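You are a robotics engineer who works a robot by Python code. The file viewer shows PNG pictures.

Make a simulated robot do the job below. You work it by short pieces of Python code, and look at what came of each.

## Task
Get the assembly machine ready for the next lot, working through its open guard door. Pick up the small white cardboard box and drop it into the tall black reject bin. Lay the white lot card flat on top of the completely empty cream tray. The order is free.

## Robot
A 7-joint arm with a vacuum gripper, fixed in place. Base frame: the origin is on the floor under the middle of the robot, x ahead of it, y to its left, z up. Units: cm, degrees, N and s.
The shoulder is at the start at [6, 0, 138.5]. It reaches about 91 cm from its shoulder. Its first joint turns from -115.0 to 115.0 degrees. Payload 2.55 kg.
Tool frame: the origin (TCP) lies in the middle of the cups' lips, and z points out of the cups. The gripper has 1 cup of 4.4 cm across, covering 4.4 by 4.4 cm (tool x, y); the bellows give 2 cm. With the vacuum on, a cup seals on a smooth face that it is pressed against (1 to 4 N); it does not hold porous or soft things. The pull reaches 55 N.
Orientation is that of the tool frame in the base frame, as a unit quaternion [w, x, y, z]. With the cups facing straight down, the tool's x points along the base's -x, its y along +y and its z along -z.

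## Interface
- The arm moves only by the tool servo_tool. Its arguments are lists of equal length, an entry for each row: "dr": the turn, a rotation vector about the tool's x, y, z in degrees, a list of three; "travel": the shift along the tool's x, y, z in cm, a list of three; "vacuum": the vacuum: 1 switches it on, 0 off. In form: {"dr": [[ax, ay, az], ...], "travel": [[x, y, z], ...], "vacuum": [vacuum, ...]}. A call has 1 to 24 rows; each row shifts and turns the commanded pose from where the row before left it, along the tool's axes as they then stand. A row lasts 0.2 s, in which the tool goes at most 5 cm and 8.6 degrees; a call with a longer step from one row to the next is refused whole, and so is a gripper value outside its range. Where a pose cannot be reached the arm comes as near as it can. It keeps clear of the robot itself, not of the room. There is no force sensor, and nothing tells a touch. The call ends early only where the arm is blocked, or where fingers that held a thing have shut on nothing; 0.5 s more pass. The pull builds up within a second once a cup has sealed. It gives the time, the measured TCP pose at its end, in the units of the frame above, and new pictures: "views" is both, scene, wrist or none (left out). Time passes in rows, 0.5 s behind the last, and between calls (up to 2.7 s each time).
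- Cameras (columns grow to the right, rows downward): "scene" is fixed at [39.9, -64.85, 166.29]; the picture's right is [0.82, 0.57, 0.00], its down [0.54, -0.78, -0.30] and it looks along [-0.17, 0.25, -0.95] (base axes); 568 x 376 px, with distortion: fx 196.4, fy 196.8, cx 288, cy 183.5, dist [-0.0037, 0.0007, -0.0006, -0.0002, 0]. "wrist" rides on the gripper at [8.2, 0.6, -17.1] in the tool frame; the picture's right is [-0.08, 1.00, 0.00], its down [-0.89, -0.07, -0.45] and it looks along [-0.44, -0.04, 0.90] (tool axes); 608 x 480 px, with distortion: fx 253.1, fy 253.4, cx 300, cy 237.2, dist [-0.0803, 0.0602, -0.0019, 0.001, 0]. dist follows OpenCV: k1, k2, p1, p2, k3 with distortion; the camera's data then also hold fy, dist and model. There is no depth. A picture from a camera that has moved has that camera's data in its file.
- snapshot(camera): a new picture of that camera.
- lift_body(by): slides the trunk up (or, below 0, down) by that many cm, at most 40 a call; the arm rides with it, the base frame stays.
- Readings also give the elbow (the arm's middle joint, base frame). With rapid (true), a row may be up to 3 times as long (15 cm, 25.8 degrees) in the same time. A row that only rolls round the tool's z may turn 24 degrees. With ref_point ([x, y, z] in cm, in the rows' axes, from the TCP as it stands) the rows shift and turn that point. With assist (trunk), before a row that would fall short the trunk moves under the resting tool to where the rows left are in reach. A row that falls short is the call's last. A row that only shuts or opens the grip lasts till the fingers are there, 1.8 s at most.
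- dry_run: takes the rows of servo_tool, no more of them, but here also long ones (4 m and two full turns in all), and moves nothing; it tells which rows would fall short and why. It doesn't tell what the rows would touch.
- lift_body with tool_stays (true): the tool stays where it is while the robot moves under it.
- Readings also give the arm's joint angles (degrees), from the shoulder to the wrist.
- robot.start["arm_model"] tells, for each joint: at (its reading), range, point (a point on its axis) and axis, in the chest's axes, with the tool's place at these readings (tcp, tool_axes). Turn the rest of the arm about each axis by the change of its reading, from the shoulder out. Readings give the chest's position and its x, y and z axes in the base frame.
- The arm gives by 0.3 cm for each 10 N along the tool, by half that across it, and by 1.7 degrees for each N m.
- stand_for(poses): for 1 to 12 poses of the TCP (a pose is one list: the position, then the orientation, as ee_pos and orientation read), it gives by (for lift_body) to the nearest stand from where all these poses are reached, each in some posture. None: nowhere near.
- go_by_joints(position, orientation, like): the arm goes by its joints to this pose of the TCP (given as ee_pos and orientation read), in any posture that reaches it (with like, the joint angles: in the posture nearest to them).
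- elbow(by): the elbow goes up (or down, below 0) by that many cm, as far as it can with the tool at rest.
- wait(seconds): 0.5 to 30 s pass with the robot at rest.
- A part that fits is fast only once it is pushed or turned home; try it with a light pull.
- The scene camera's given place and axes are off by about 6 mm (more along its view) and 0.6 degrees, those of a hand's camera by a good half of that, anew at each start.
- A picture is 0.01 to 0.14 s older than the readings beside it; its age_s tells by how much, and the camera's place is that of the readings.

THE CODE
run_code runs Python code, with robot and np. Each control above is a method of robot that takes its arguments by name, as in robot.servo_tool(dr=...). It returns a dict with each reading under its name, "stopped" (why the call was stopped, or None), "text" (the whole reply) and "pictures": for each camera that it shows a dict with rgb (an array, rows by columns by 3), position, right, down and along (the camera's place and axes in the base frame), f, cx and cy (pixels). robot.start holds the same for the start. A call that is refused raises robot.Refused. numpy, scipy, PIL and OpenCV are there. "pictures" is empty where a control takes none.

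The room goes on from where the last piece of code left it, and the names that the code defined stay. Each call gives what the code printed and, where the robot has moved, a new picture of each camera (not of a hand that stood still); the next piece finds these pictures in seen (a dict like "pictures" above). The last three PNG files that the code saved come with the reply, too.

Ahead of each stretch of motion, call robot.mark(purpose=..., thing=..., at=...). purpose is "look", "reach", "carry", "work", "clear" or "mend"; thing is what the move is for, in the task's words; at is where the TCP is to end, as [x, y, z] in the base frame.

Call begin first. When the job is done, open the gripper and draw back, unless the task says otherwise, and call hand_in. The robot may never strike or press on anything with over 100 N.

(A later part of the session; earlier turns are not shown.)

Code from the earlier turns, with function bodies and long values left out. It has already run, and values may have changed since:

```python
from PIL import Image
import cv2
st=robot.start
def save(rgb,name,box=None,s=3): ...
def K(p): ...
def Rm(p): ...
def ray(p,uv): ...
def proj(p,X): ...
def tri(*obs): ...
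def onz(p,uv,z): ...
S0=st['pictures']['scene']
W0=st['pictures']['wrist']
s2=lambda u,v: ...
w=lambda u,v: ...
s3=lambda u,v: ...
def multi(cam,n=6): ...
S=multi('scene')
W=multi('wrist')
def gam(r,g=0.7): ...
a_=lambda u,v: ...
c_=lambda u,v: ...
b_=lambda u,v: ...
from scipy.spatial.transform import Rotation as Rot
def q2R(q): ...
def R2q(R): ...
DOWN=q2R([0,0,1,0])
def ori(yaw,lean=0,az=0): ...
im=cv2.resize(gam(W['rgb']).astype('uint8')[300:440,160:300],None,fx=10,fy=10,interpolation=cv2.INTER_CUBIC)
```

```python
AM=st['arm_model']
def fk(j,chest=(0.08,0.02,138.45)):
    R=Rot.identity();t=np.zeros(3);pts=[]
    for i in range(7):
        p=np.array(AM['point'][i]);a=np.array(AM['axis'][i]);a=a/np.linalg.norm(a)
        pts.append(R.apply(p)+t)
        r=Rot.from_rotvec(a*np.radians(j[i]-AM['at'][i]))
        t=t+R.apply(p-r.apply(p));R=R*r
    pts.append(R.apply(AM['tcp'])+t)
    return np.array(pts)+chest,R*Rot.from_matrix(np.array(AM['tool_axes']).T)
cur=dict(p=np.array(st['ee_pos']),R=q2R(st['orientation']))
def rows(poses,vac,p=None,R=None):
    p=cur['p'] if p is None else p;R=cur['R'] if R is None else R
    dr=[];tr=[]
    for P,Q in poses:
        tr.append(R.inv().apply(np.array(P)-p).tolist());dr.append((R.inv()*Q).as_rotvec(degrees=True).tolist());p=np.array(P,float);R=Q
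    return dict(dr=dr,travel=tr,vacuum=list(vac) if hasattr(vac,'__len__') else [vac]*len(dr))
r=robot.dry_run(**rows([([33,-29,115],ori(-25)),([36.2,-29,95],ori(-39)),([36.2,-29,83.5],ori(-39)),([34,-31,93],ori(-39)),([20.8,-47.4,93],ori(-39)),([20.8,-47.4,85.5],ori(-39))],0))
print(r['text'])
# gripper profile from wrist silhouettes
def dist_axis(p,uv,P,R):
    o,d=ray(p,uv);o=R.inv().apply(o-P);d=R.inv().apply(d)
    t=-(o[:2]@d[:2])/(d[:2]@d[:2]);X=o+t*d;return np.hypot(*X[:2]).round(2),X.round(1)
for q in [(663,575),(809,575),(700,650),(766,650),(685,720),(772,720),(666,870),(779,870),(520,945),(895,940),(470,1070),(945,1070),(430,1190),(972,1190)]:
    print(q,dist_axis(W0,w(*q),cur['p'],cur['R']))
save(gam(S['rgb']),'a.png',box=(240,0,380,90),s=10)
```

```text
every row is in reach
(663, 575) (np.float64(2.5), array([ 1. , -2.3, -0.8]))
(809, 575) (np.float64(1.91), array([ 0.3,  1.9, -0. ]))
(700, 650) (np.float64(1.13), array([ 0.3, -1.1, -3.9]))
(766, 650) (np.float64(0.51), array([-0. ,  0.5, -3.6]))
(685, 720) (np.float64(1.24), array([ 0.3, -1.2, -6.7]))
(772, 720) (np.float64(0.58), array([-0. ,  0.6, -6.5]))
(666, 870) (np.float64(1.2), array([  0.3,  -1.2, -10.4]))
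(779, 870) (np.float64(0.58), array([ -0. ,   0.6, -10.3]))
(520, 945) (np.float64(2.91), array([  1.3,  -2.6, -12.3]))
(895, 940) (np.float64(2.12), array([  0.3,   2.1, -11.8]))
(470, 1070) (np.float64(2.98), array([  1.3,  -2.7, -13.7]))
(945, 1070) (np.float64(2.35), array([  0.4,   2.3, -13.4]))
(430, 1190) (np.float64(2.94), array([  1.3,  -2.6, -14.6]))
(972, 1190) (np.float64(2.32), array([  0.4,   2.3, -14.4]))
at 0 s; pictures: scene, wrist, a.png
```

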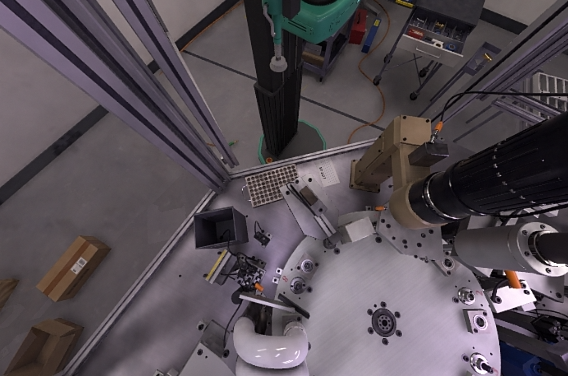

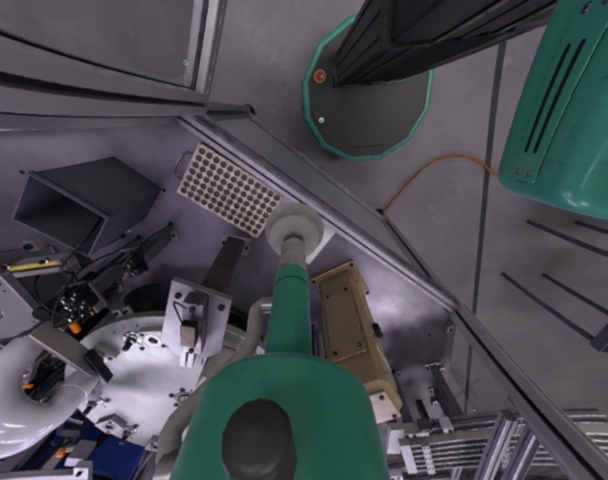

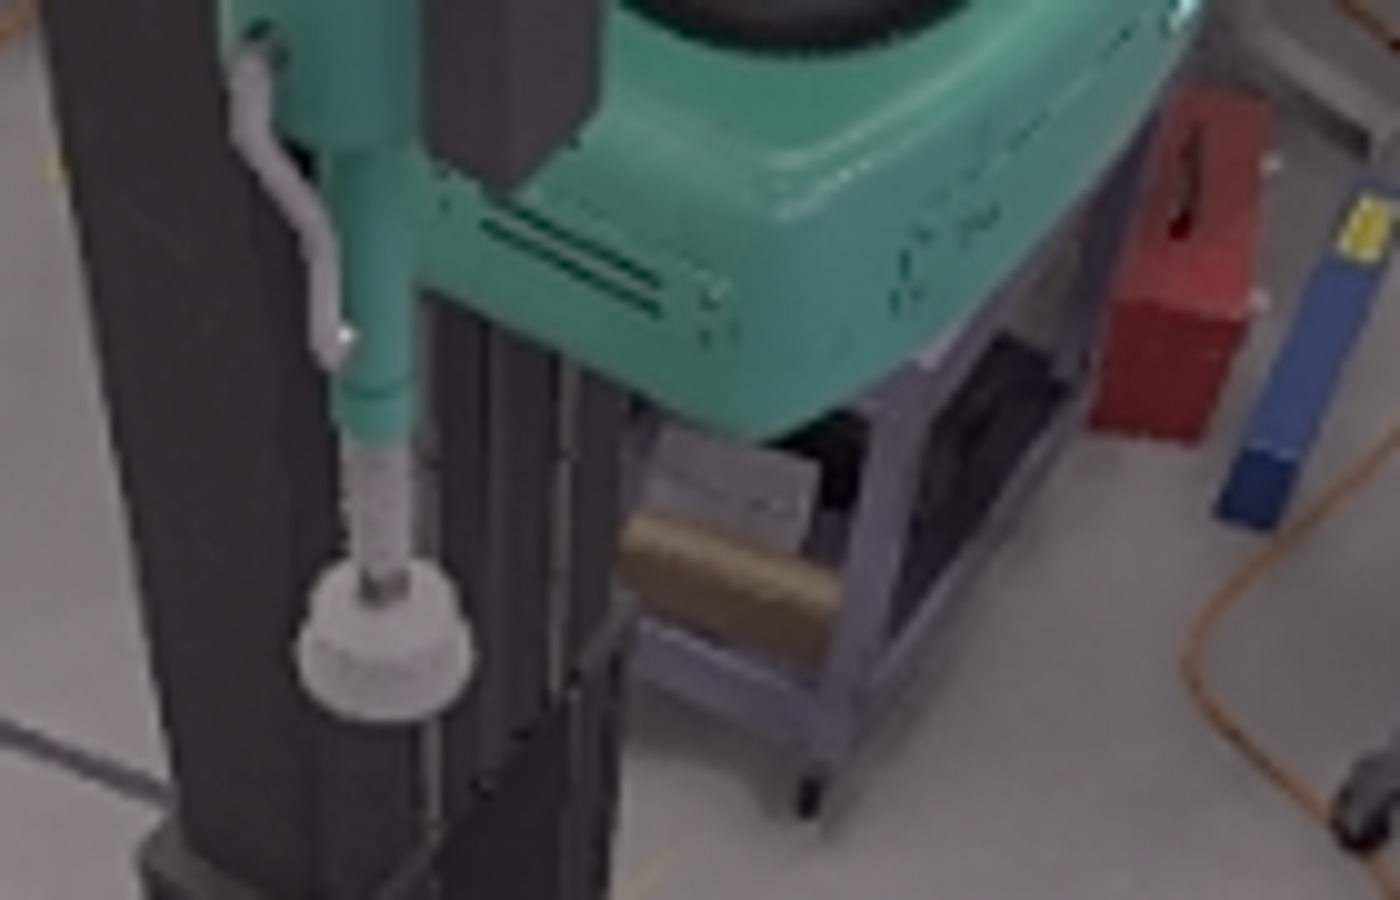

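```python
from scipy.spatial.transform import Slerp
from scipy.ndimage import gaussian_filter1d
def path(wps,vmax=4.0,wmax=7.0,blend=2.0,p=None,R=None,vend=None):
    P=[cur['p'] if p is None else np.array(p,float)]+[np.array(a,float) for a,b in wps]
    Q=[cur['R'] if R is None else R]+[b for a,b in wps]
    L=[max(np.linalg.norm(P[i+1]-P[i]),np.degrees((Q[i].inv()*Q[i+1]).magnitude())*vmax/wmax,1e-3) for i in range(len(P)-1)]
    s=np.r_[0,np.cumsum(L)];N=max(int(s[-1]/0.1),10);ss=np.linspace(0,s[-1],N)
    X=np.array([np.interp(ss,s,np.array(P)[:,k]) for k in range(3)]).T
    q=Slerp(s,Rot.concatenate(Q))(ss).as_quat()
    for i in range(1,N):
        if q[i]@q[i-1]<0:q[i]*=-1
    Y=np.c_[X,q]
    if blend>0 and len(wps)>1:
        Z=np.r_[2*Y[0]-Y[:0:-1],Y,2*Y[-1]-Y[-2::-1]]
        Y=gaussian_filter1d(Z,blend/0.1,axis=0)[N-1:2*N-1]
    n=1
    while True:
        v=np.minimum(1,np.minimum((np.arange(n)+1)/2.5,(n-np.arange(n))/3.0))
        if v.sum()*vmax>=s[-1]:break
        n+=1
    u=np.cumsum(v)/v.sum()*s[-1]
    O=np.array([np.interp(u,ss,Y[:,k]) for k in range(7)]).T
    return [(o[:3],Rot.from_quat(o[3:])) for o in O]
last={}
def go(poses,vac,views='none',**kw):
    global last
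    a=rows(poses,vac)
    for i in range(0,len(poses),24):
        b={k:v[i:i+24] for k,v in a.items()}
        r=robot.servo_tool(**b,**kw);last=r
        if r['stopped']:break
    print(r['text'])
    e=np.array(r['ee_pos'])-poses[-1][0];ea=np.degrees((q2R(r['orientation'])*poses[-1][1].inv()).as_rotvec())
    print('err',e.round(2),ea.round(2))
    if r['stopped'] or np.linalg.norm(e)>1: cur.update(p=np.array(r['ee_pos']),R=q2R(r['orientation']))
    else: cur.update(p=np.array(poses[-1][0]),R=poses[-1][1])
    return r
ps=path([([30,-29,122],ori(0)),([35,-29,112],ori(0))])
print(len(ps),robot.dry_run(**rows(ps,0))['text'])
robot.mark(purpose='reach',thing='white lot card',at=[36.2,-29,84])
r=go(ps,0)
```

```text
10 every row is in reach
time_s: 3.1
ee_pos: [35.01, -28.89, 111.9]
orientation: [0.0, 0.0, 1.0, 0.0]
joint angles: [45.0, 30.7, 3.2, 110.8, 0.0, 35.3, -45.1]
elbow: [20.21, -13.77, 162.88]
joints allow a turn about the tool's z of: [210.0, -120.0]
trunk travel left (down, up): [-93.7, 5.3]
chest position: [0.07, 0.03, 138.47]
chest axes: [[1.0, 0.0, -0.0005], [0.0, 1.0, 0.0001], [0.0005, -0.0001, 1.0]]
err [ 0.01  0.11 -0.1 ] [0. 0. 0.]
at 3 s; pictures: scene, wrist
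```

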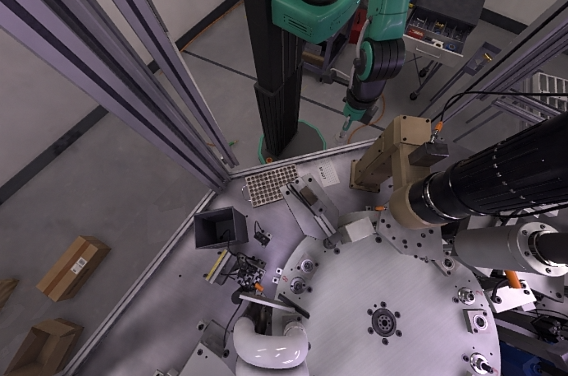

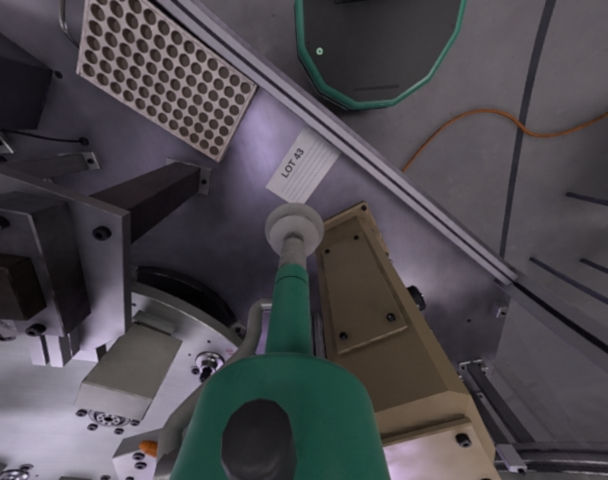

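```python
S1=multi('scene');W1=multi('wrist')
save(gam(W1['rgb']),'a.png',box=(60,0,360,230),s=5)
save(gam(W1['rgb']),'b.png',box=(0,190,260,480),s=5)
save(gam(S1['rgb']),'c.png',box=(290,0,450,200),s=7)
```

```text
at 3 s; pictures: a.png, b.png, c.png
```

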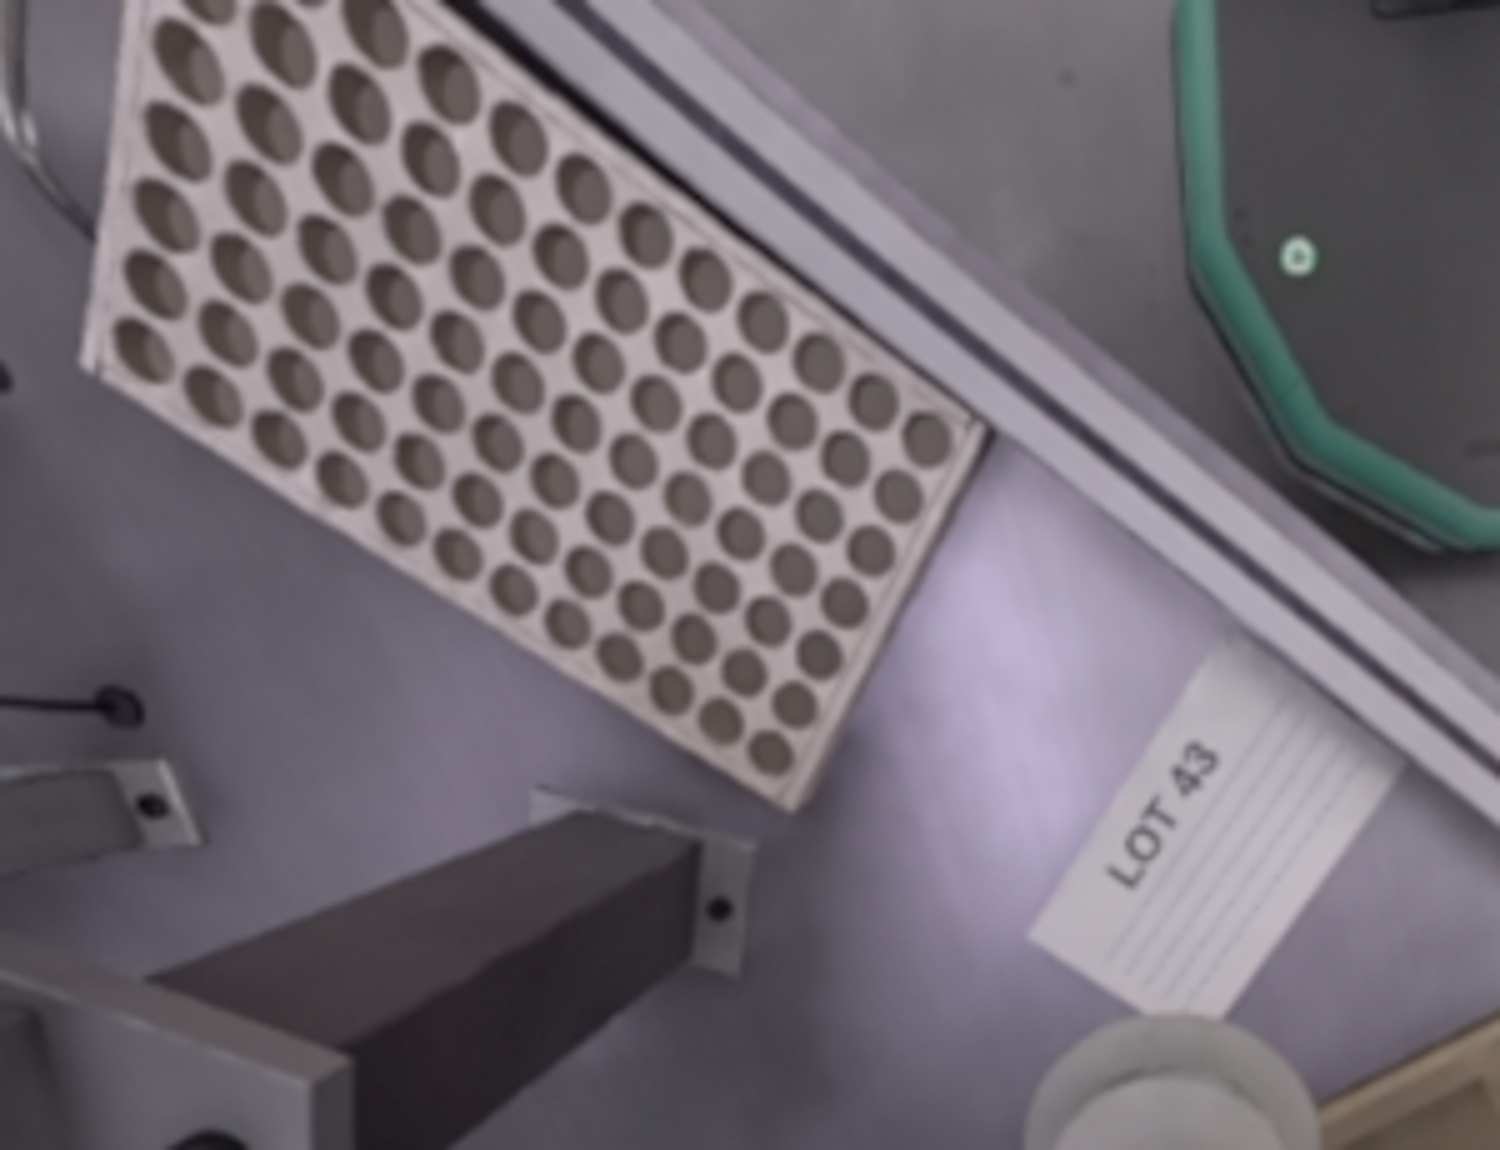

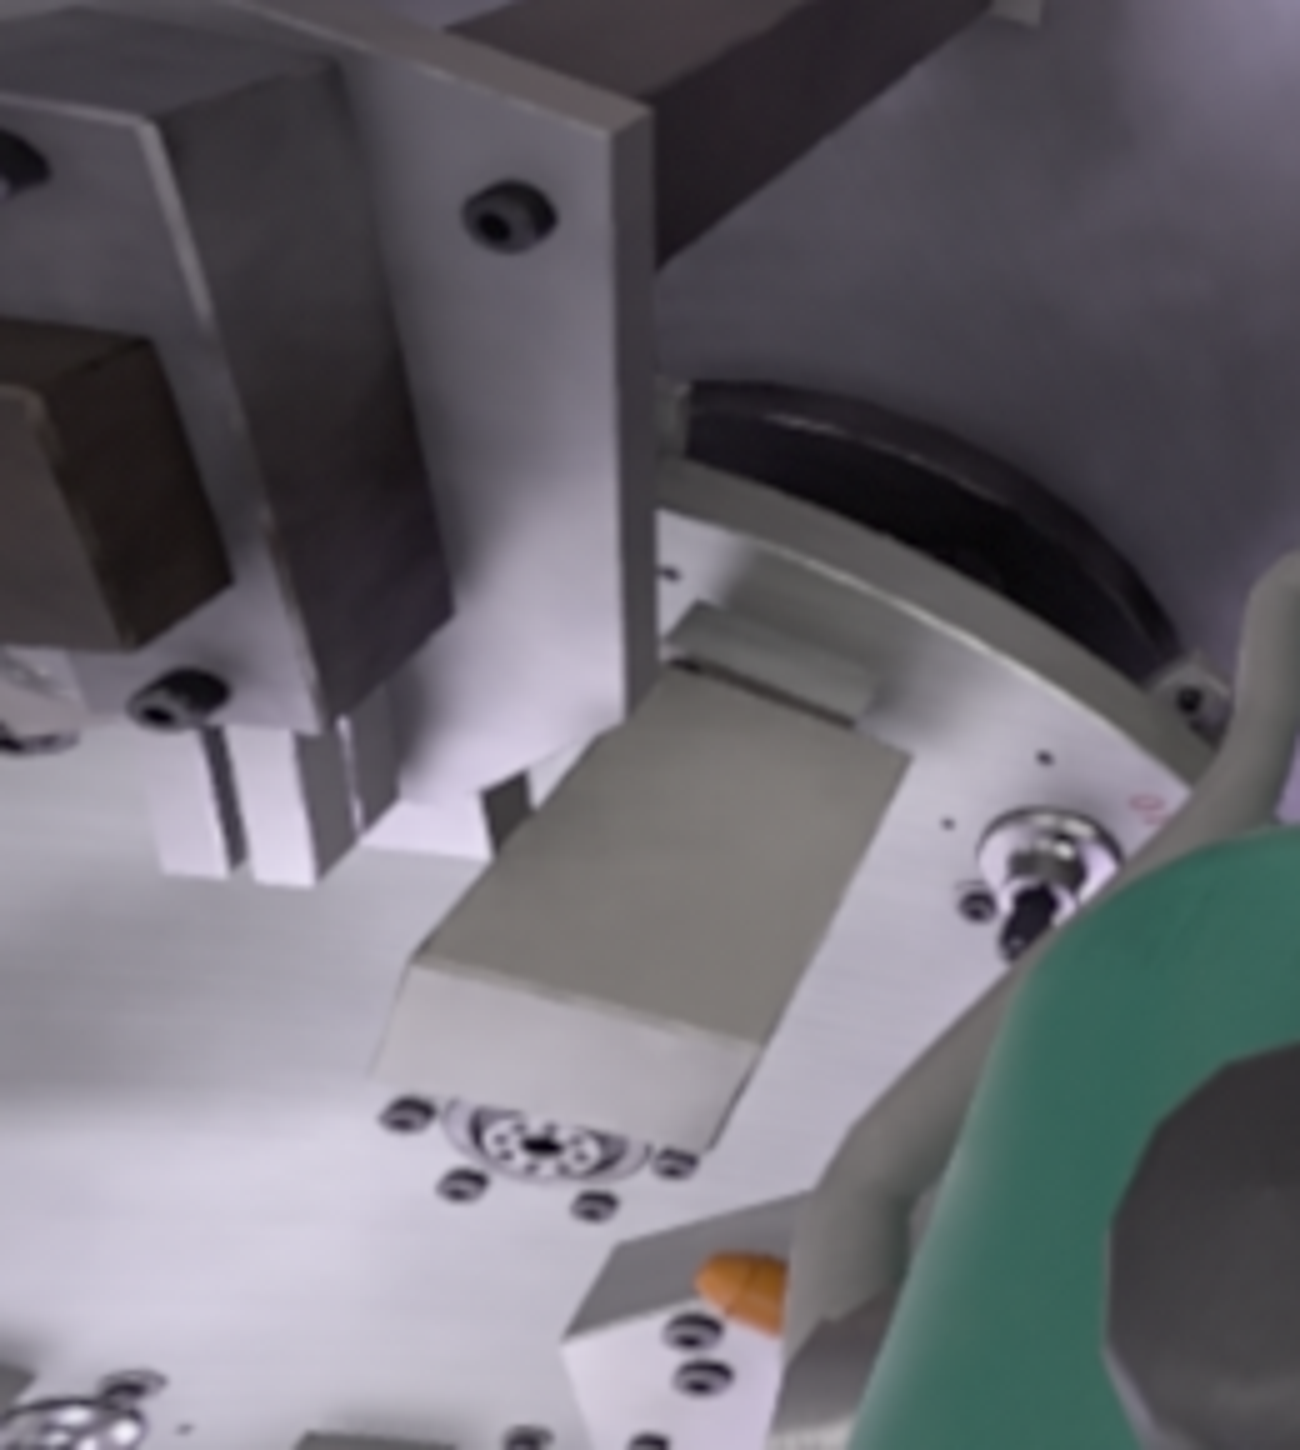

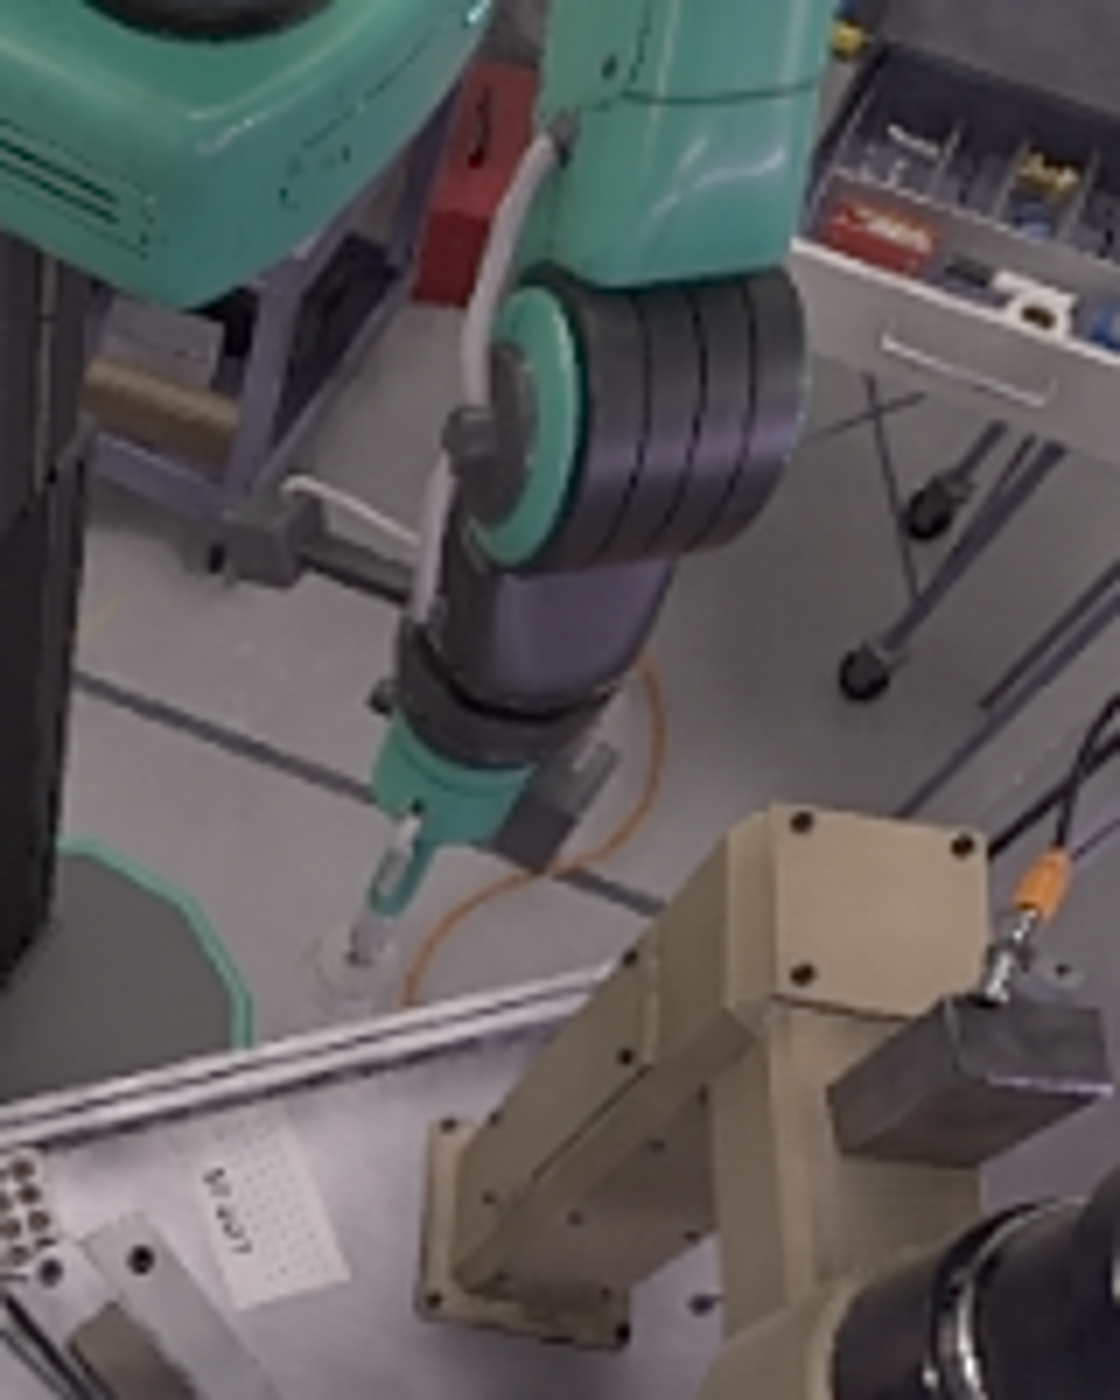

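```python
from scipy.optimize import least_squares
A1=lambda u,v:np.array([u/5+60-.5,v/5-.5]);B1=lambda u,v:np.array([u/5-.5,v/5+190-.5]);C1=lambda u,v:np.array([u/7+290-.5,v/7-.5]);G0=lambda u,v:np.array([u/10+240-.5,v/10-.5])
cams={'S':S0,'W0':W0,'W1':W1}
obs={
'trayA':[('S',s2(388,281)),('W0',w(502,356))],
'trayB':[('S',s2(694,203)),('W0',w(707,490)),('W1',A1(987,427))],
'trayC':[('S',s2(440,463)),('W0',w(443,482)),('W1',A1(79,365))],
'trayD':[('W0',w(641,594)),('W1',A1(790,812))],
'hB':[('S',s2(679,219)),('W0',w(693,494)),('W1',A1(927,438))],
'hC':[('S',s2(451,439)),('W0',w(456,477)),('W1',A1(144,351))],
'hD':[('W0',w(637,579)),('W1',A1(771,753))],
'hA':[('S',s2(411,297)),('W0',w(505,378))],
'bin1':[('S',s2(85,512)),('W0',w(75,430))],'bin2':[('S',s2(318,458)),('W0',w(270,543))],'bin3':[('S',s2(335,672)),('W0',w(220,640))],'bin4':[('S',s2(95,712)),('W0',w(33,547))],
'estop':[('S',s2(536,182)),('W0',w(799,190))],
'led':[('W0',w(803,300)),('W1',A1(1298,256))],
'deckbolt':[('S',s2(401,517)),('W0',w(409,475)),('W1',np.array([58,74.5]))],
'pb1':[('S',s2(646,376)),('W0',c_(708,215))],'pb2':[('S',a_(121,119)),('W0',c_(968,287)),('W1',B1(503,221))],
'pb3':[('S',a_(249,478)),('W0',c_(789,543)),('W1',B1(168,706))],
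'tf1':[('S',s2(1045,184)),('W0',w(878,661)),('W1',np.array([363.5,207]))],'tf2':[('S',s2(1031,334)),('W0',w(785,705))],
'tt1':[('S',C1(801,822)),('W0',w(954,993)),('W1',np.array([462.5,440]))],'tt2':[('S',C1(963,846)),('W0',w(989,1040))],
'card3':[('S',a_(482,152)),('W0',w(772,659))],'card4':[('S',a_(285,207)),('W1',A1(1027,936))],
'box1':[('S',a_(541,672)),('W1',B1(412,960))],'box2':[('S',a_(818,561)),('W1',B1(762,1046))],'box3':[('S',a_(912,750)),('W1',B1(707,1155))],'box4':[('S',a_(632,866)),('W1',B1(368,1080))],
'plC2':[('S',s2(768,255)),('W0',c_(1030,243)),('W1',B1(610,135))],'plC1':[('S',s2(598,345)),('W0',c_(673,120))],
'plC3':[('S',a_(466,485)),('W0',c_(963,555)),('W1',B1(622,722))],
'center':[('S',s3(1153,967)),('W1',B1(541,1145))],
'white1':[('S',a_(435,738)),('W0',c_(797,643)),('W1',B1(316,884))],
'pr1':[('S',a_(995,609)),('W1',B1(692,1333))],'pr2':[('S',a_(1060,671)),('W1',B1(703,1378))],
'dialbolt2':[('S',a_(943,838)),('W1',B1(977,905))],
'dialbolt':[('S',s2(778,957)),('W0',c_(492,528))],'nest':[('S',s2(762,815)),('W0',c_(560,483))],
}
def corr(p,x):
    q=dict(p);R=Rm(p);q['position']=np.array(p['position'])+R@x[:3];R2=R@Rot.from_rotvec(np.radians(x[3:])).as_matrix()
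    q['right'],q['down'],q['along']=R2.T;return q
P0=np.array(st['ee_pos'])
known=[('S',G0(386,655),P0+[0,0,0.2])]
axis_pts=[(736,575),(733,650),(728.5,720),(722.5,870),(707.5,1070)]
def BA():
    names=list(obs);X0=np.array([tri(*[(cams[c],uv) for c,uv in obs[n]])[0] for n in names])
    def res(x):
        C={k:corr(p,x[:6] if k=='S' else x[6:12]) for k,p in cams.items()};X=x[12:].reshape(-1,3)
        r=[x[:6]/[.4,.4,.7,.4,.4,.4],x[6:12]/[.25,.25,.4,.25,.25,.25]]
        for k in C:
            idx=[(i,uv) for i,n in enumerate(names) for c,uv in obs[n] if c==k]
            if idx:r.append(((proj(C[k],X[[i for i,_ in idx]])-np.array([u for _,u in idx]))/0.4).ravel())
        for c,uv,P in known:r.append((proj(C[c],P)[0]-uv)/0.6)
        for q in axis_pts:
            o,d=ray(C['W0'],w(*q));n=np.cross(d,[0,0,1]);n/=np.linalg.norm(n);r.append([(o-P0)@n/0.15])
        r.append((proj(C['W0'],P0+[0,0,.2])[0]-w(736,577))/3)
        return np.concatenate(r)
    s=least_squares(res,np.r_[np.zeros(12),X0.ravel()],loss='soft_l1')
    print(s.x[:6].round(2),s.x[6:12].round(2),s.cost)
    return s.x[:6],s.x[6:12],dict(zip(names,s.x[12:].reshape(-1,3)))
xs,xw,PT=BA()
for n,v in PT.items():print(n,v.round(2))
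Sc=corr(S0,xs);W1c=corr(W1,xw);W0c=corr(W0,xw)
print('card W1',[onz(W1c,A1(*q),84) for q in [(1228,635),(1402,768),(1027,936)]])
print('card S',[onz(Sc,s2(*q),84) for q in [(810,198),(905,172),(960,316),(865,343)]])
```

```text
[-0.01 -0.13  0.21  0.16  0.37 -0.28] [ 0.3   0.33 -0.4   0.03  0.09 -0.11] 31.584172774198635
trayA [  8.65 -51.3   86.43]
trayB [ 22.56 -34.03  86.09]
trayC [ 19.44 -59.77  86.65]
trayD [ 33.32 -42.51  85.64]
hB [ 22.72 -35.76  86.53]
hC [ 19.11 -58.07  86.36]
hD [ 31.29 -42.53  86.24]
hA [ 10.53 -51.46  86.44]
bin1 [ 10.08 -73.73 103.59]
bin2 [ 18.44 -64.45 104.09]
bin3 [ 26.23 -72.33 103.58]
bin4 [ 17.71 -80.67 103.94]
estop [ -8.39 -20.    26.25]
led [  8.08 -19.9   25.07]
deckbolt [ 19.17 -64.35  83.96]
pb1 [ 31.31 -52.23 111.05]
pb2 [ 34.5  -45.19 111.03]
pb3 [ 41.71 -51.68 114.06]
tf1 [ 43.18 -17.58  86.28]
tf2 [ 48.24 -28.24  86.35]
tt1 [ 46.74 -18.74 120.93]
tt2 [ 52.41 -15.91 120.89]
card3 [ 43.38 -29.28  84.21]
card4 [ 38.62 -35.16  84.29]
box1 [ 49.28 -51.58 113.68]
box2 [ 53.11 -45.94 113.55]
box3 [ 56.75 -48.4  113.66]
box4 [ 52.89 -54.04 113.68]
plC2 [ 33.26 -43.1  110.64]
plC1 [ 28.19 -52.41 110.71]
plC3 [ 46.21 -48.08 110.82]
center [ 72.47 -65.46 104.53]
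white1 [ 48.23 -53.89 112.59]
pr1 [ 55.69 -46.   117.25]
pr2 [ 57.36 -46.36 117.24]
dialbolt2 [ 61.41 -47.01 104.35]
dialbolt [ 51.53 -70.35 104.42]
nest [ 47.52 -65.42 105.88]
card W1 [array([ 29.04, -27.16,  84.  ]), array([ 33.77, -21.41,  84.  ]), array([ 38.69, -35.21,  84.  ])]
card S [array([ 29.29, -27.53,  84.  ]), array([ 34.08, -21.52,  84.  ]), array([ 43.41, -29.12,  84.  ]), array([ 38.77, -34.9 ,  84.  ])]
at 3 s; pictures: none, as the robot has not moved
```

```python
ps=path([([36.3,-28.3,98],ori(0)),([36.3,-28.3,85.2],ori(0))])+[(np.array([36.3,-28.3,84.3]),ori(0)),(np.array([36.3,-28.3,83.6]),ori(0))]
vac=[0]*(len(ps)-2)+[1,1]
print(len(ps),robot.dry_run(**rows(ps,vac))['text'])
robot.mark(purpose='reach',thing='white lot card',at=[36.3,-28.3,83.6])
r=go(ps,vac)
W2=multi('wrist',3);S2=multi('scene',3)
save(gam(W2['rgb']),'a.png',s=2.5)
save(gam(S2['rgb']),'b.png',box=(220,60,450,270),s=6)
```

```text
11 every row is in reach
time_s: 5.6
ee_pos: [36.39, -28.31, 84.2]
orientation: [0.001, -0.001, 1.0, -0.002]
joint angles: [42.9, 71.8, 12.6, 82.4, -0.2, 13.1, -42.8]
elbow: [28.4, -21.04, 141.51]
joints allow a turn about the tool's z of: [210.0, -130.0]
trunk travel left (down, up): [-93.7, 5.3]
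chest position: [-0.14, 0.21, 138.4]
chest axes: [[1.0, 0.0001, 0.0008], [-0.0001, 1.0, -0.001], [-0.0008, 0.001, 1.0]]
err [ 0.09 -0.01  0.6 ] [-0.23 -0.11  0.11]
at 6 s; pictures: scene, wrist, a.png, b.png
```

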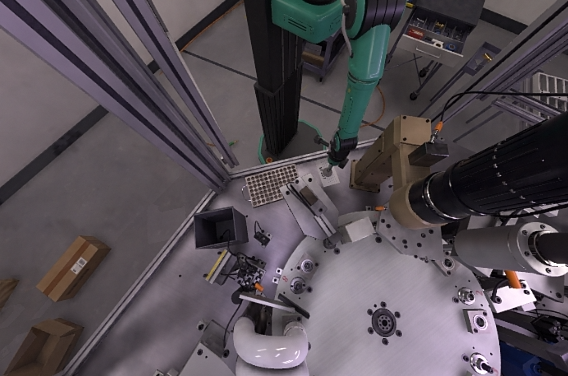

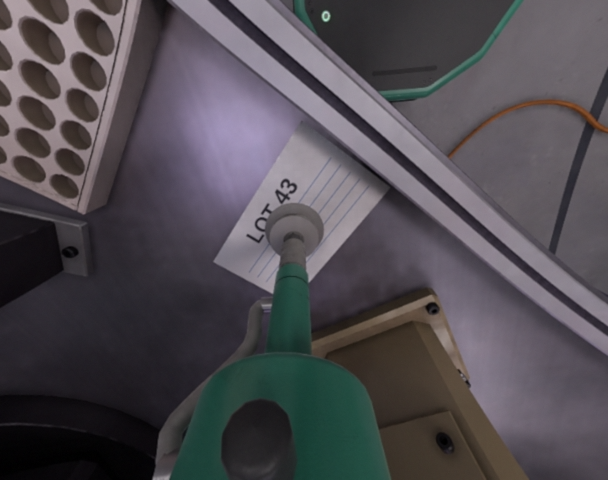

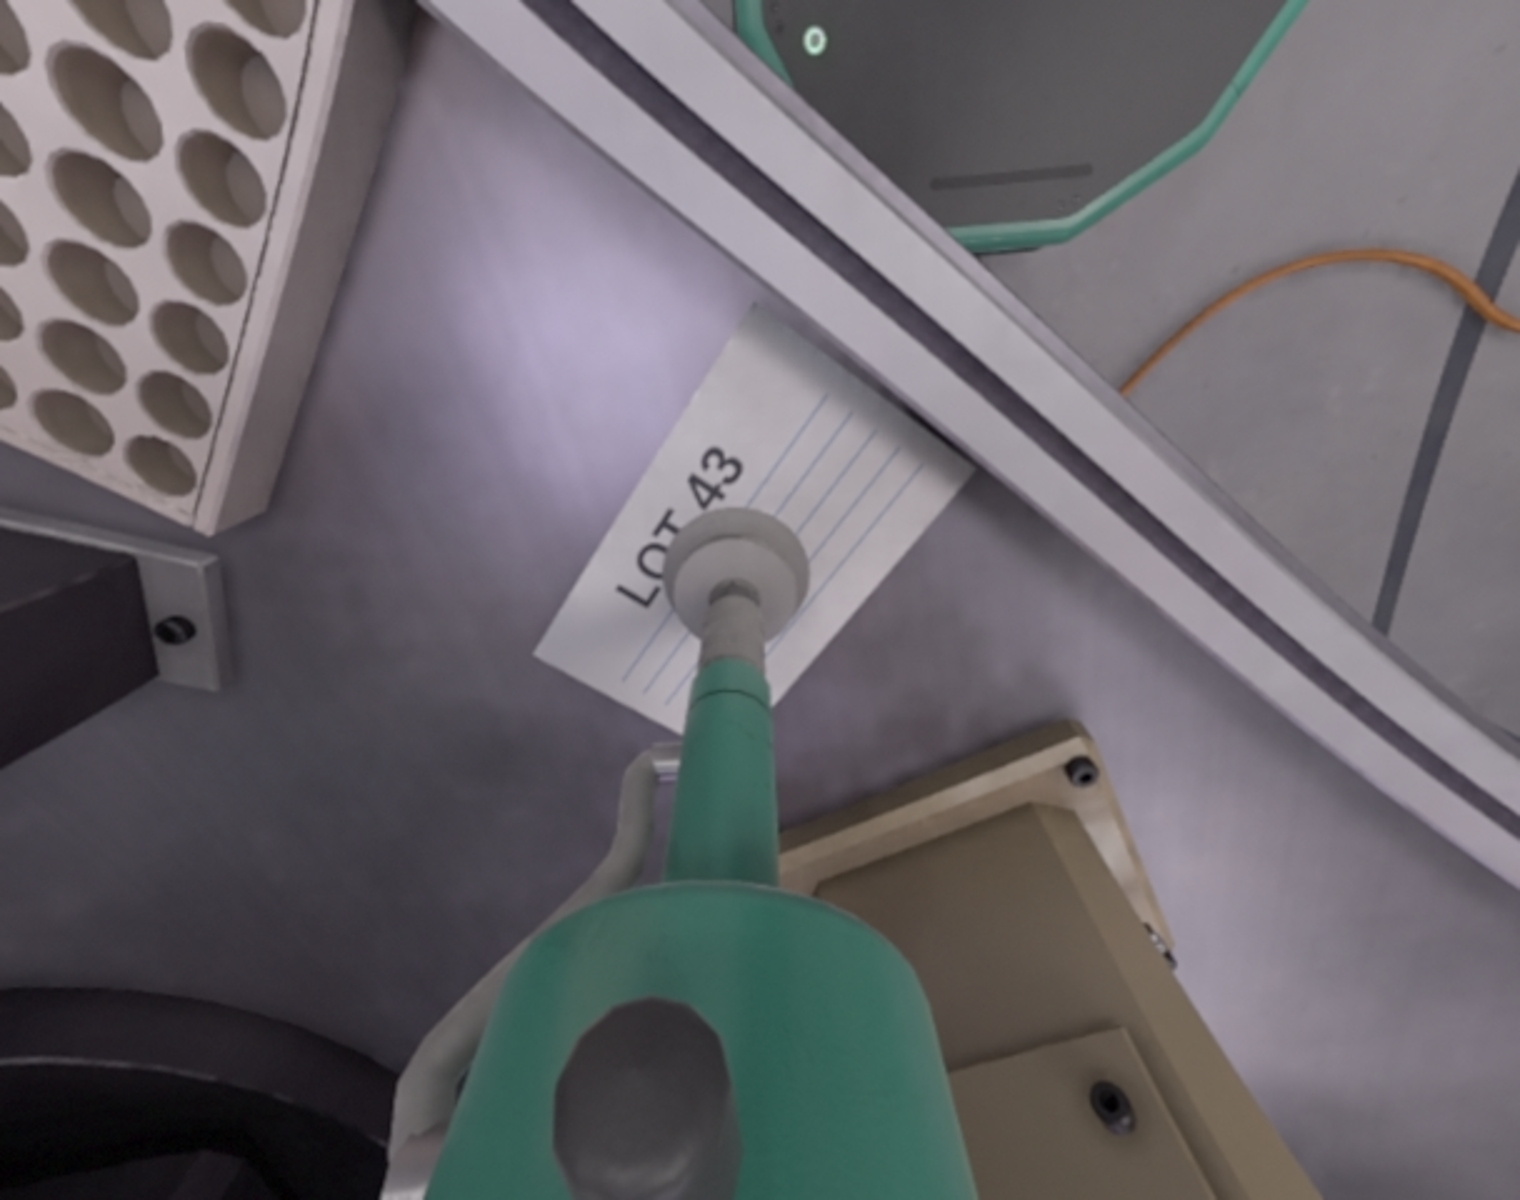

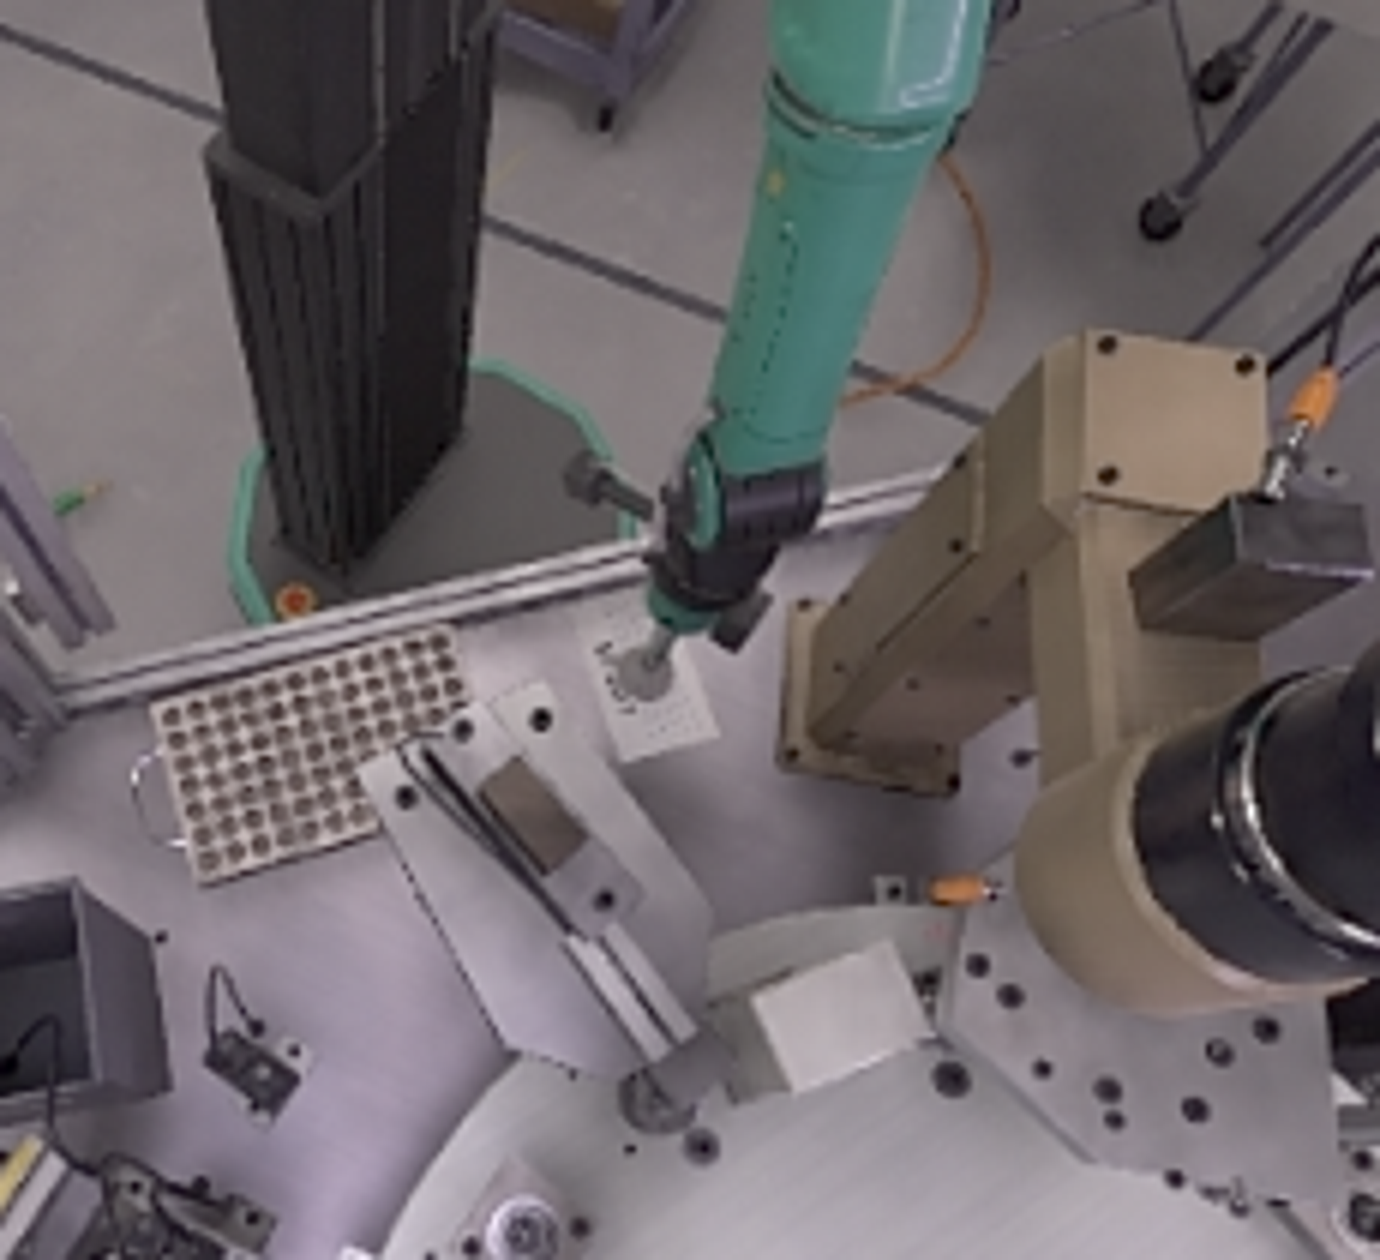

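```python
print(fk(r['joint angles'],r['chest position'])[0][-1], fk([45.0,30.7,3.2,110.8,0.0,35.3,-45.1],[0.07,0.03,138.47])[0][-1])
print(W2['position'],W1['position'])
im=np.hstack([gam(p['rgb'])[190:290,250:340] for p in (W1,W2)]);save(im,'a.png',s=9)
cams['W2']=W2
obs['trayD'].append(('W2',w(210,535)));obs['hD'].append(('W2',w(161,465)));obs['tf1'].append(('W2',w(1084,775)));obs['led'].append(('W2',w(814,40)));obs['card4'].append(('W2',w(533,654)))
obs['card1']=[('W2',w(754,303)),('W1',A1(1228,635))];obs['card2']=[('W2',w(975,467)),('W1',A1(1402,768))]
obs['postbolt']=[('W2',w(173,631)),('W1',A1(719,908)),('W0',w(616,619))]
xs,xw,PT=BA()
for n,v in PT.items():print(n,v.round(2),[ (proj(corr(cams[c],xs if c=='S' else xw),v)[0]-uv).round(1).tolist() for c,uv in obs[n]])
```

```text
[ 36.36274467 -28.15601641  83.98621161] [ 35.05825112 -28.93540561 111.93345884]
[ 28.18 -27.42 101.29] [ 26.74 -28.14 129.05]
[-0.15 -0.04  0.34  0.31  0.53 -0.25] [ 0.28  0.32 -0.4  -0.02  0.23  0.05] 41.15182509383321
trayA [  8.67 -51.1   86.44] [[1.0, -0.0], [-0.1, -0.1]]
trayB [ 22.59 -33.9   86.15] [[-0.7, 0.3], [1.5, 0.2], [-0.1, -0.0]]
trayC [ 19.44 -59.59  86.6 ] [[-0.1, -0.2], [-0.0, -0.1], [-0.0, 0.1]]
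trayD [ 33.24 -42.23  86.19] [[0.4, 0.4], [-0.3, 0.0], [0.0, -0.1]]
hB [ 22.76 -35.62  86.58] [[-0.1, 0.4], [-0.1, 0.3], [0.1, -0.2]]
hC [ 19.12 -57.88  86.33] [[0.1, 0.1], [1.7, -0.3], [-0.2, 0.1]]
hD [ 31.29 -42.37  86.35] [[0.2, -0.0], [-0.2, 0.1], [0.0, -0.0]]
hA [ 10.54 -51.27  86.45] [[0.3, -0.0], [-0.1, -0.1]]
bin1 [ 10.05 -73.57 103.5 ] [[-0.2, -0.0], [0.1, 0.1]]
bin2 [ 18.42 -64.32 104.03] [[-0.3, -0.0], [0.1, 0.1]]
bin3 [ 26.18 -72.2  103.51] [[0.3, 0.0], [-0.1, -0.1]]
bin4 [ 17.65 -80.51 103.84] [[0.3, 0.0], [-0.1, -0.1]]
estop [ -8.22 -19.65  26.57] [[-0.0, 0.0], [0.0, 0.0]]
led [  8.22 -19.59  25.22] [[0.0, 0.0], [-0.2, -0.0], [0.1, 0.0]]
deckbolt [ 19.17 -64.17  83.89] [[0.1, 0.6], [0.5, 0.0], [-0.1, -0.1]]
pb1 [ 31.28 -52.16 111.03] [[0.1, -0.0], [-0.0, -0.0]]
pb2 [ 34.47 -45.13 111.03] [[0.0, -0.0], [-0.1, 0.0], [0.0, -0.0]]
pb3 [ 41.66 -51.64 114.02] [[-0.0, -0.2], [-0.4, 0.2], [0.1, -0.1]]
tf1 [ 43.14 -17.6   86.69] [[-0.2, -0.2], [-0.0, 0.3], [-0.3, 0.4], [0.1, -0.2]]
tf2 [ 48.24 -28.13  86.47] [[0.4, -0.1], [-0.2, -0.1]]
tt1 [ 46.76 -18.75 120.98] [[0.1, 0.0], [-0.3, -0.0], [0.1, -0.0]]
tt2 [ 52.39 -15.94 121.  ] [[0.4, -0.4], [-0.2, -0.2]]
card3 [ 43.39 -29.16  84.32] [[-0.3, 0.1], [0.1, 0.1]]
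card4 [ 38.6  -35.04  84.51] [[-0.1, -0.1], [-0.1, 0.1], [0.0, -0.0]]
box1 [ 49.22 -51.54 113.65] [[-0.0, 0.0], [0.0, 0.0]]
box2 [ 53.05 -45.92 113.54] [[-0.4, 0.1], [0.1, 0.1]]
box3 [ 56.69 -48.38 113.65] [[-0.1, 0.0], [0.0, 0.0]]
box4 [ 52.82 -54.01 113.65] [[-0.2, 0.0], [0.0, 0.1]]
plC2 [ 33.24 -43.03 110.64] [[2.3, 0.2], [0.2, -0.0], [-0.1, -0.1]]
plC1 [ 28.16 -52.33 110.69] [[-0.9, 0.1], [0.2, 0.1]]
plC3 [ 46.16 -48.03 110.81] [[0.2, 0.0], [0.1, -0.6], [-0.1, 0.1]]
center [ 72.36 -65.4  104.5 ] [[-0.1, 0.0], [0.0, 0.0]]
white1 [ 48.17 -53.84 112.56] [[-0.1, -0.2], [-0.5, 0.0], [0.1, 0.1]]
pr1 [ 55.62 -45.99 117.24] [[-0.1, 0.0], [0.0, 0.0]]
pr2 [ 57.3  -46.36 117.23] [[-0.1, 0.0], [0.0, 0.0]]
dialbolt2 [ 61.34 -46.96 104.37] [[-0.1, 0.0], [0.0, 0.0]]
dialbolt [ 51.44 -70.25 104.39] [[-0.2, 0.0], [0.1, 0.1]]
nest [ 47.45 -65.33 105.85] [[0.7, -0.1], [-0.3, -0.2]]
card1 [ 28.6  -27.14  92.14] [[-0.1, 0.1], [0.4, -0.6]]
card2 [ 33.42 -21.33  84.73] [[-0.1, 0.2], [0.4, -1.8]]
postbolt [ 36.51 -45.74  85.26] [[-0.1, -0.2], [0.1, 0.4], [0.1, 0.5]]
at 6 s; pictures: a.png
```

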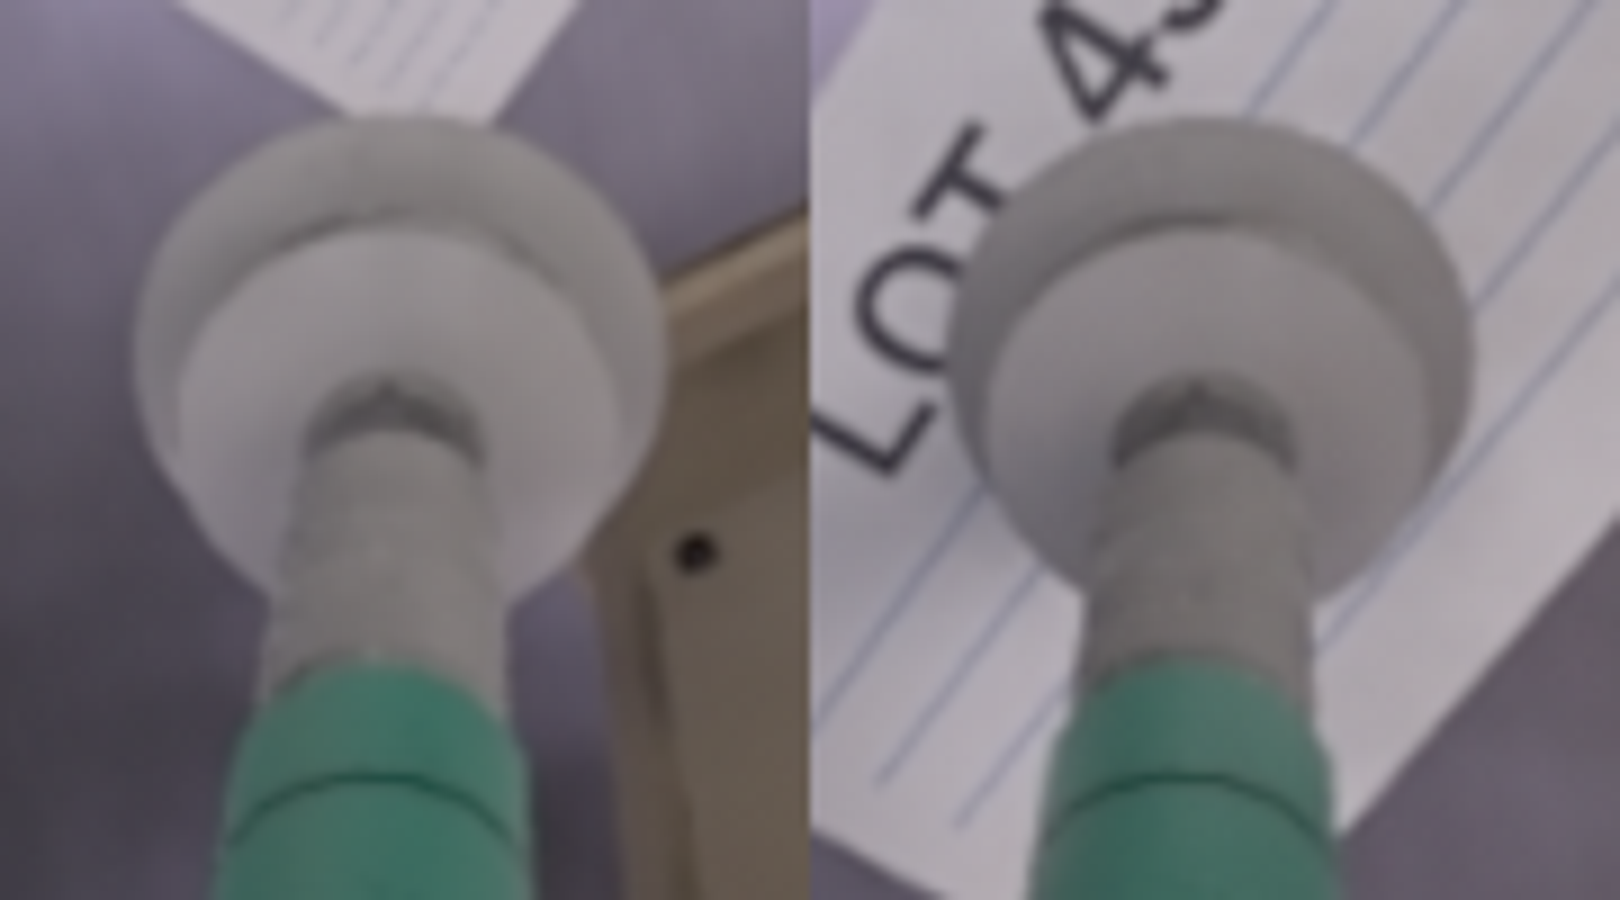

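```python
del obs['card1'],obs['card2']
xs,xw,PT=BA()
W2c=corr(W2,xw)
cc=np.array([onz(W2c,w(*q),84.25) for q in [(754,303),(975,467),(533,654)]]);print(cc,(cc[1]+cc[2])/2)
card_off=(cc[1]+cc[2])/2-np.array(r['ee_pos']);print(card_off, np.degrees(np.arctan2(*(cc[2]-cc[0])[1::-1])))
tc=np.mean([PT[k] for k in ('hA','hB','hC','hD')],0);print(tc,np.degrees(np.arctan2(*(PT['hB']+PT['hD']-PT['hA']-PT['hC'])[1::-1])))
robot.mark(purpose='carry',thing='white lot card',at=[20.9,-46.8,86.4])
ps=[(np.array([36.3,-28.3,z]),ori(0)) for z in (84.3,85.5,87.5,89.5,90.5)]
r=go(ps,1)
```

```text
[-0.08 -0.08  0.27  0.24  0.47 -0.32] [ 0.29  0.31 -0.41 -0.07  0.16 -0.08] 34.80555211200218
[[ 28.85 -27.14  84.25]
 [ 33.55 -21.18  84.25]
 [ 38.78 -35.17  84.25]] [ 36.165 -28.175  84.25 ]
[-0.225  0.135  0.05 ] -38.96110406054172
[ 20.97588491 -46.87217223  86.46686713] 52.01598554840283
time_s: 7.6
ee_pos: [36.36, -28.33, 90.52]
orientation: [-0.001, 0.0, 1.0, 0.001]
joint angles: [43.0, 60.1, 13.1, 91.3, 0.0, 15.7, -43.1]
elbow: [27.79, -20.16, 147.15]
joints allow a turn about the tool's z of: [210.0, -130.0]
trunk travel left (down, up): [-93.7, 5.3]
chest position: [0.09, 0.01, 138.41]
chest axes: [[1.0, 0.0, -0.0002], [0.0, 1.0, -0.0001], [0.0002, 0.0001, 1.0]]
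err [ 0.06 -0.03  0.02] [0.11 0.11 0.  ]
at 8 s; pictures: scene, wrist
```

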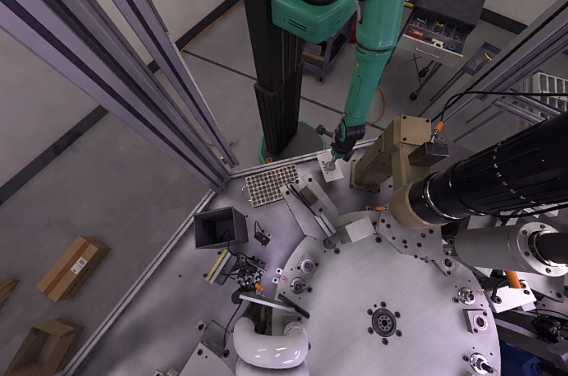

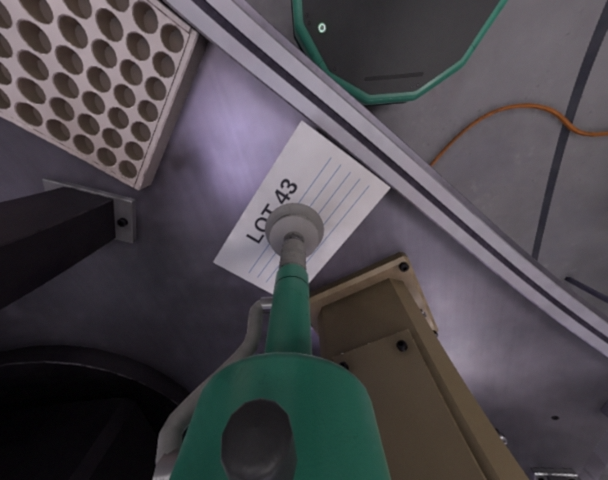

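```python
T=np.array([21.1,-46.65])
ps=path([([26.8,-36.5,91],ori(45)),([*T,90],ori(90)),([*T,87.3],ori(90))],blend=1.2,wmax=8)
print(len(ps),robot.dry_run(**rows(ps,1))['text'])
r=go(ps,1)
W3=multi('wrist',3);S3=multi('scene',3)
save(gam(W3['rgb']),'a.png',s=2.5)
save(gam(S3['rgb']),'b.png',box=(180,60,410,270),s=6)
```

```text
14 every row is in reach
time_s: 11.4
ee_pos: [21.06, -46.72, 87.25]
orientation: [-0.001, 0.708, -0.706, -0.002]
joint angles: [71.9, 75.3, 7.6, 69.2, -0.2, 28.0, -161.7]
elbow: [15.6, -29.54, 140.75]
joints allow a turn about the tool's z of: [330.0, -10.0]
trunk travel left (down, up): [-93.7, 5.3]
chest position: [-0.04, -0.14, 138.47]
chest axes: [[1.0, 0.0, 0.0003], [0.0, 1.0, 0.0005], [-0.0003, -0.0005, 1.0]]
err [-0.04 -0.07 -0.05] [0.24 0.08 0.16]
at 11 s; pictures: scene, wrist, a.png, b.png
```

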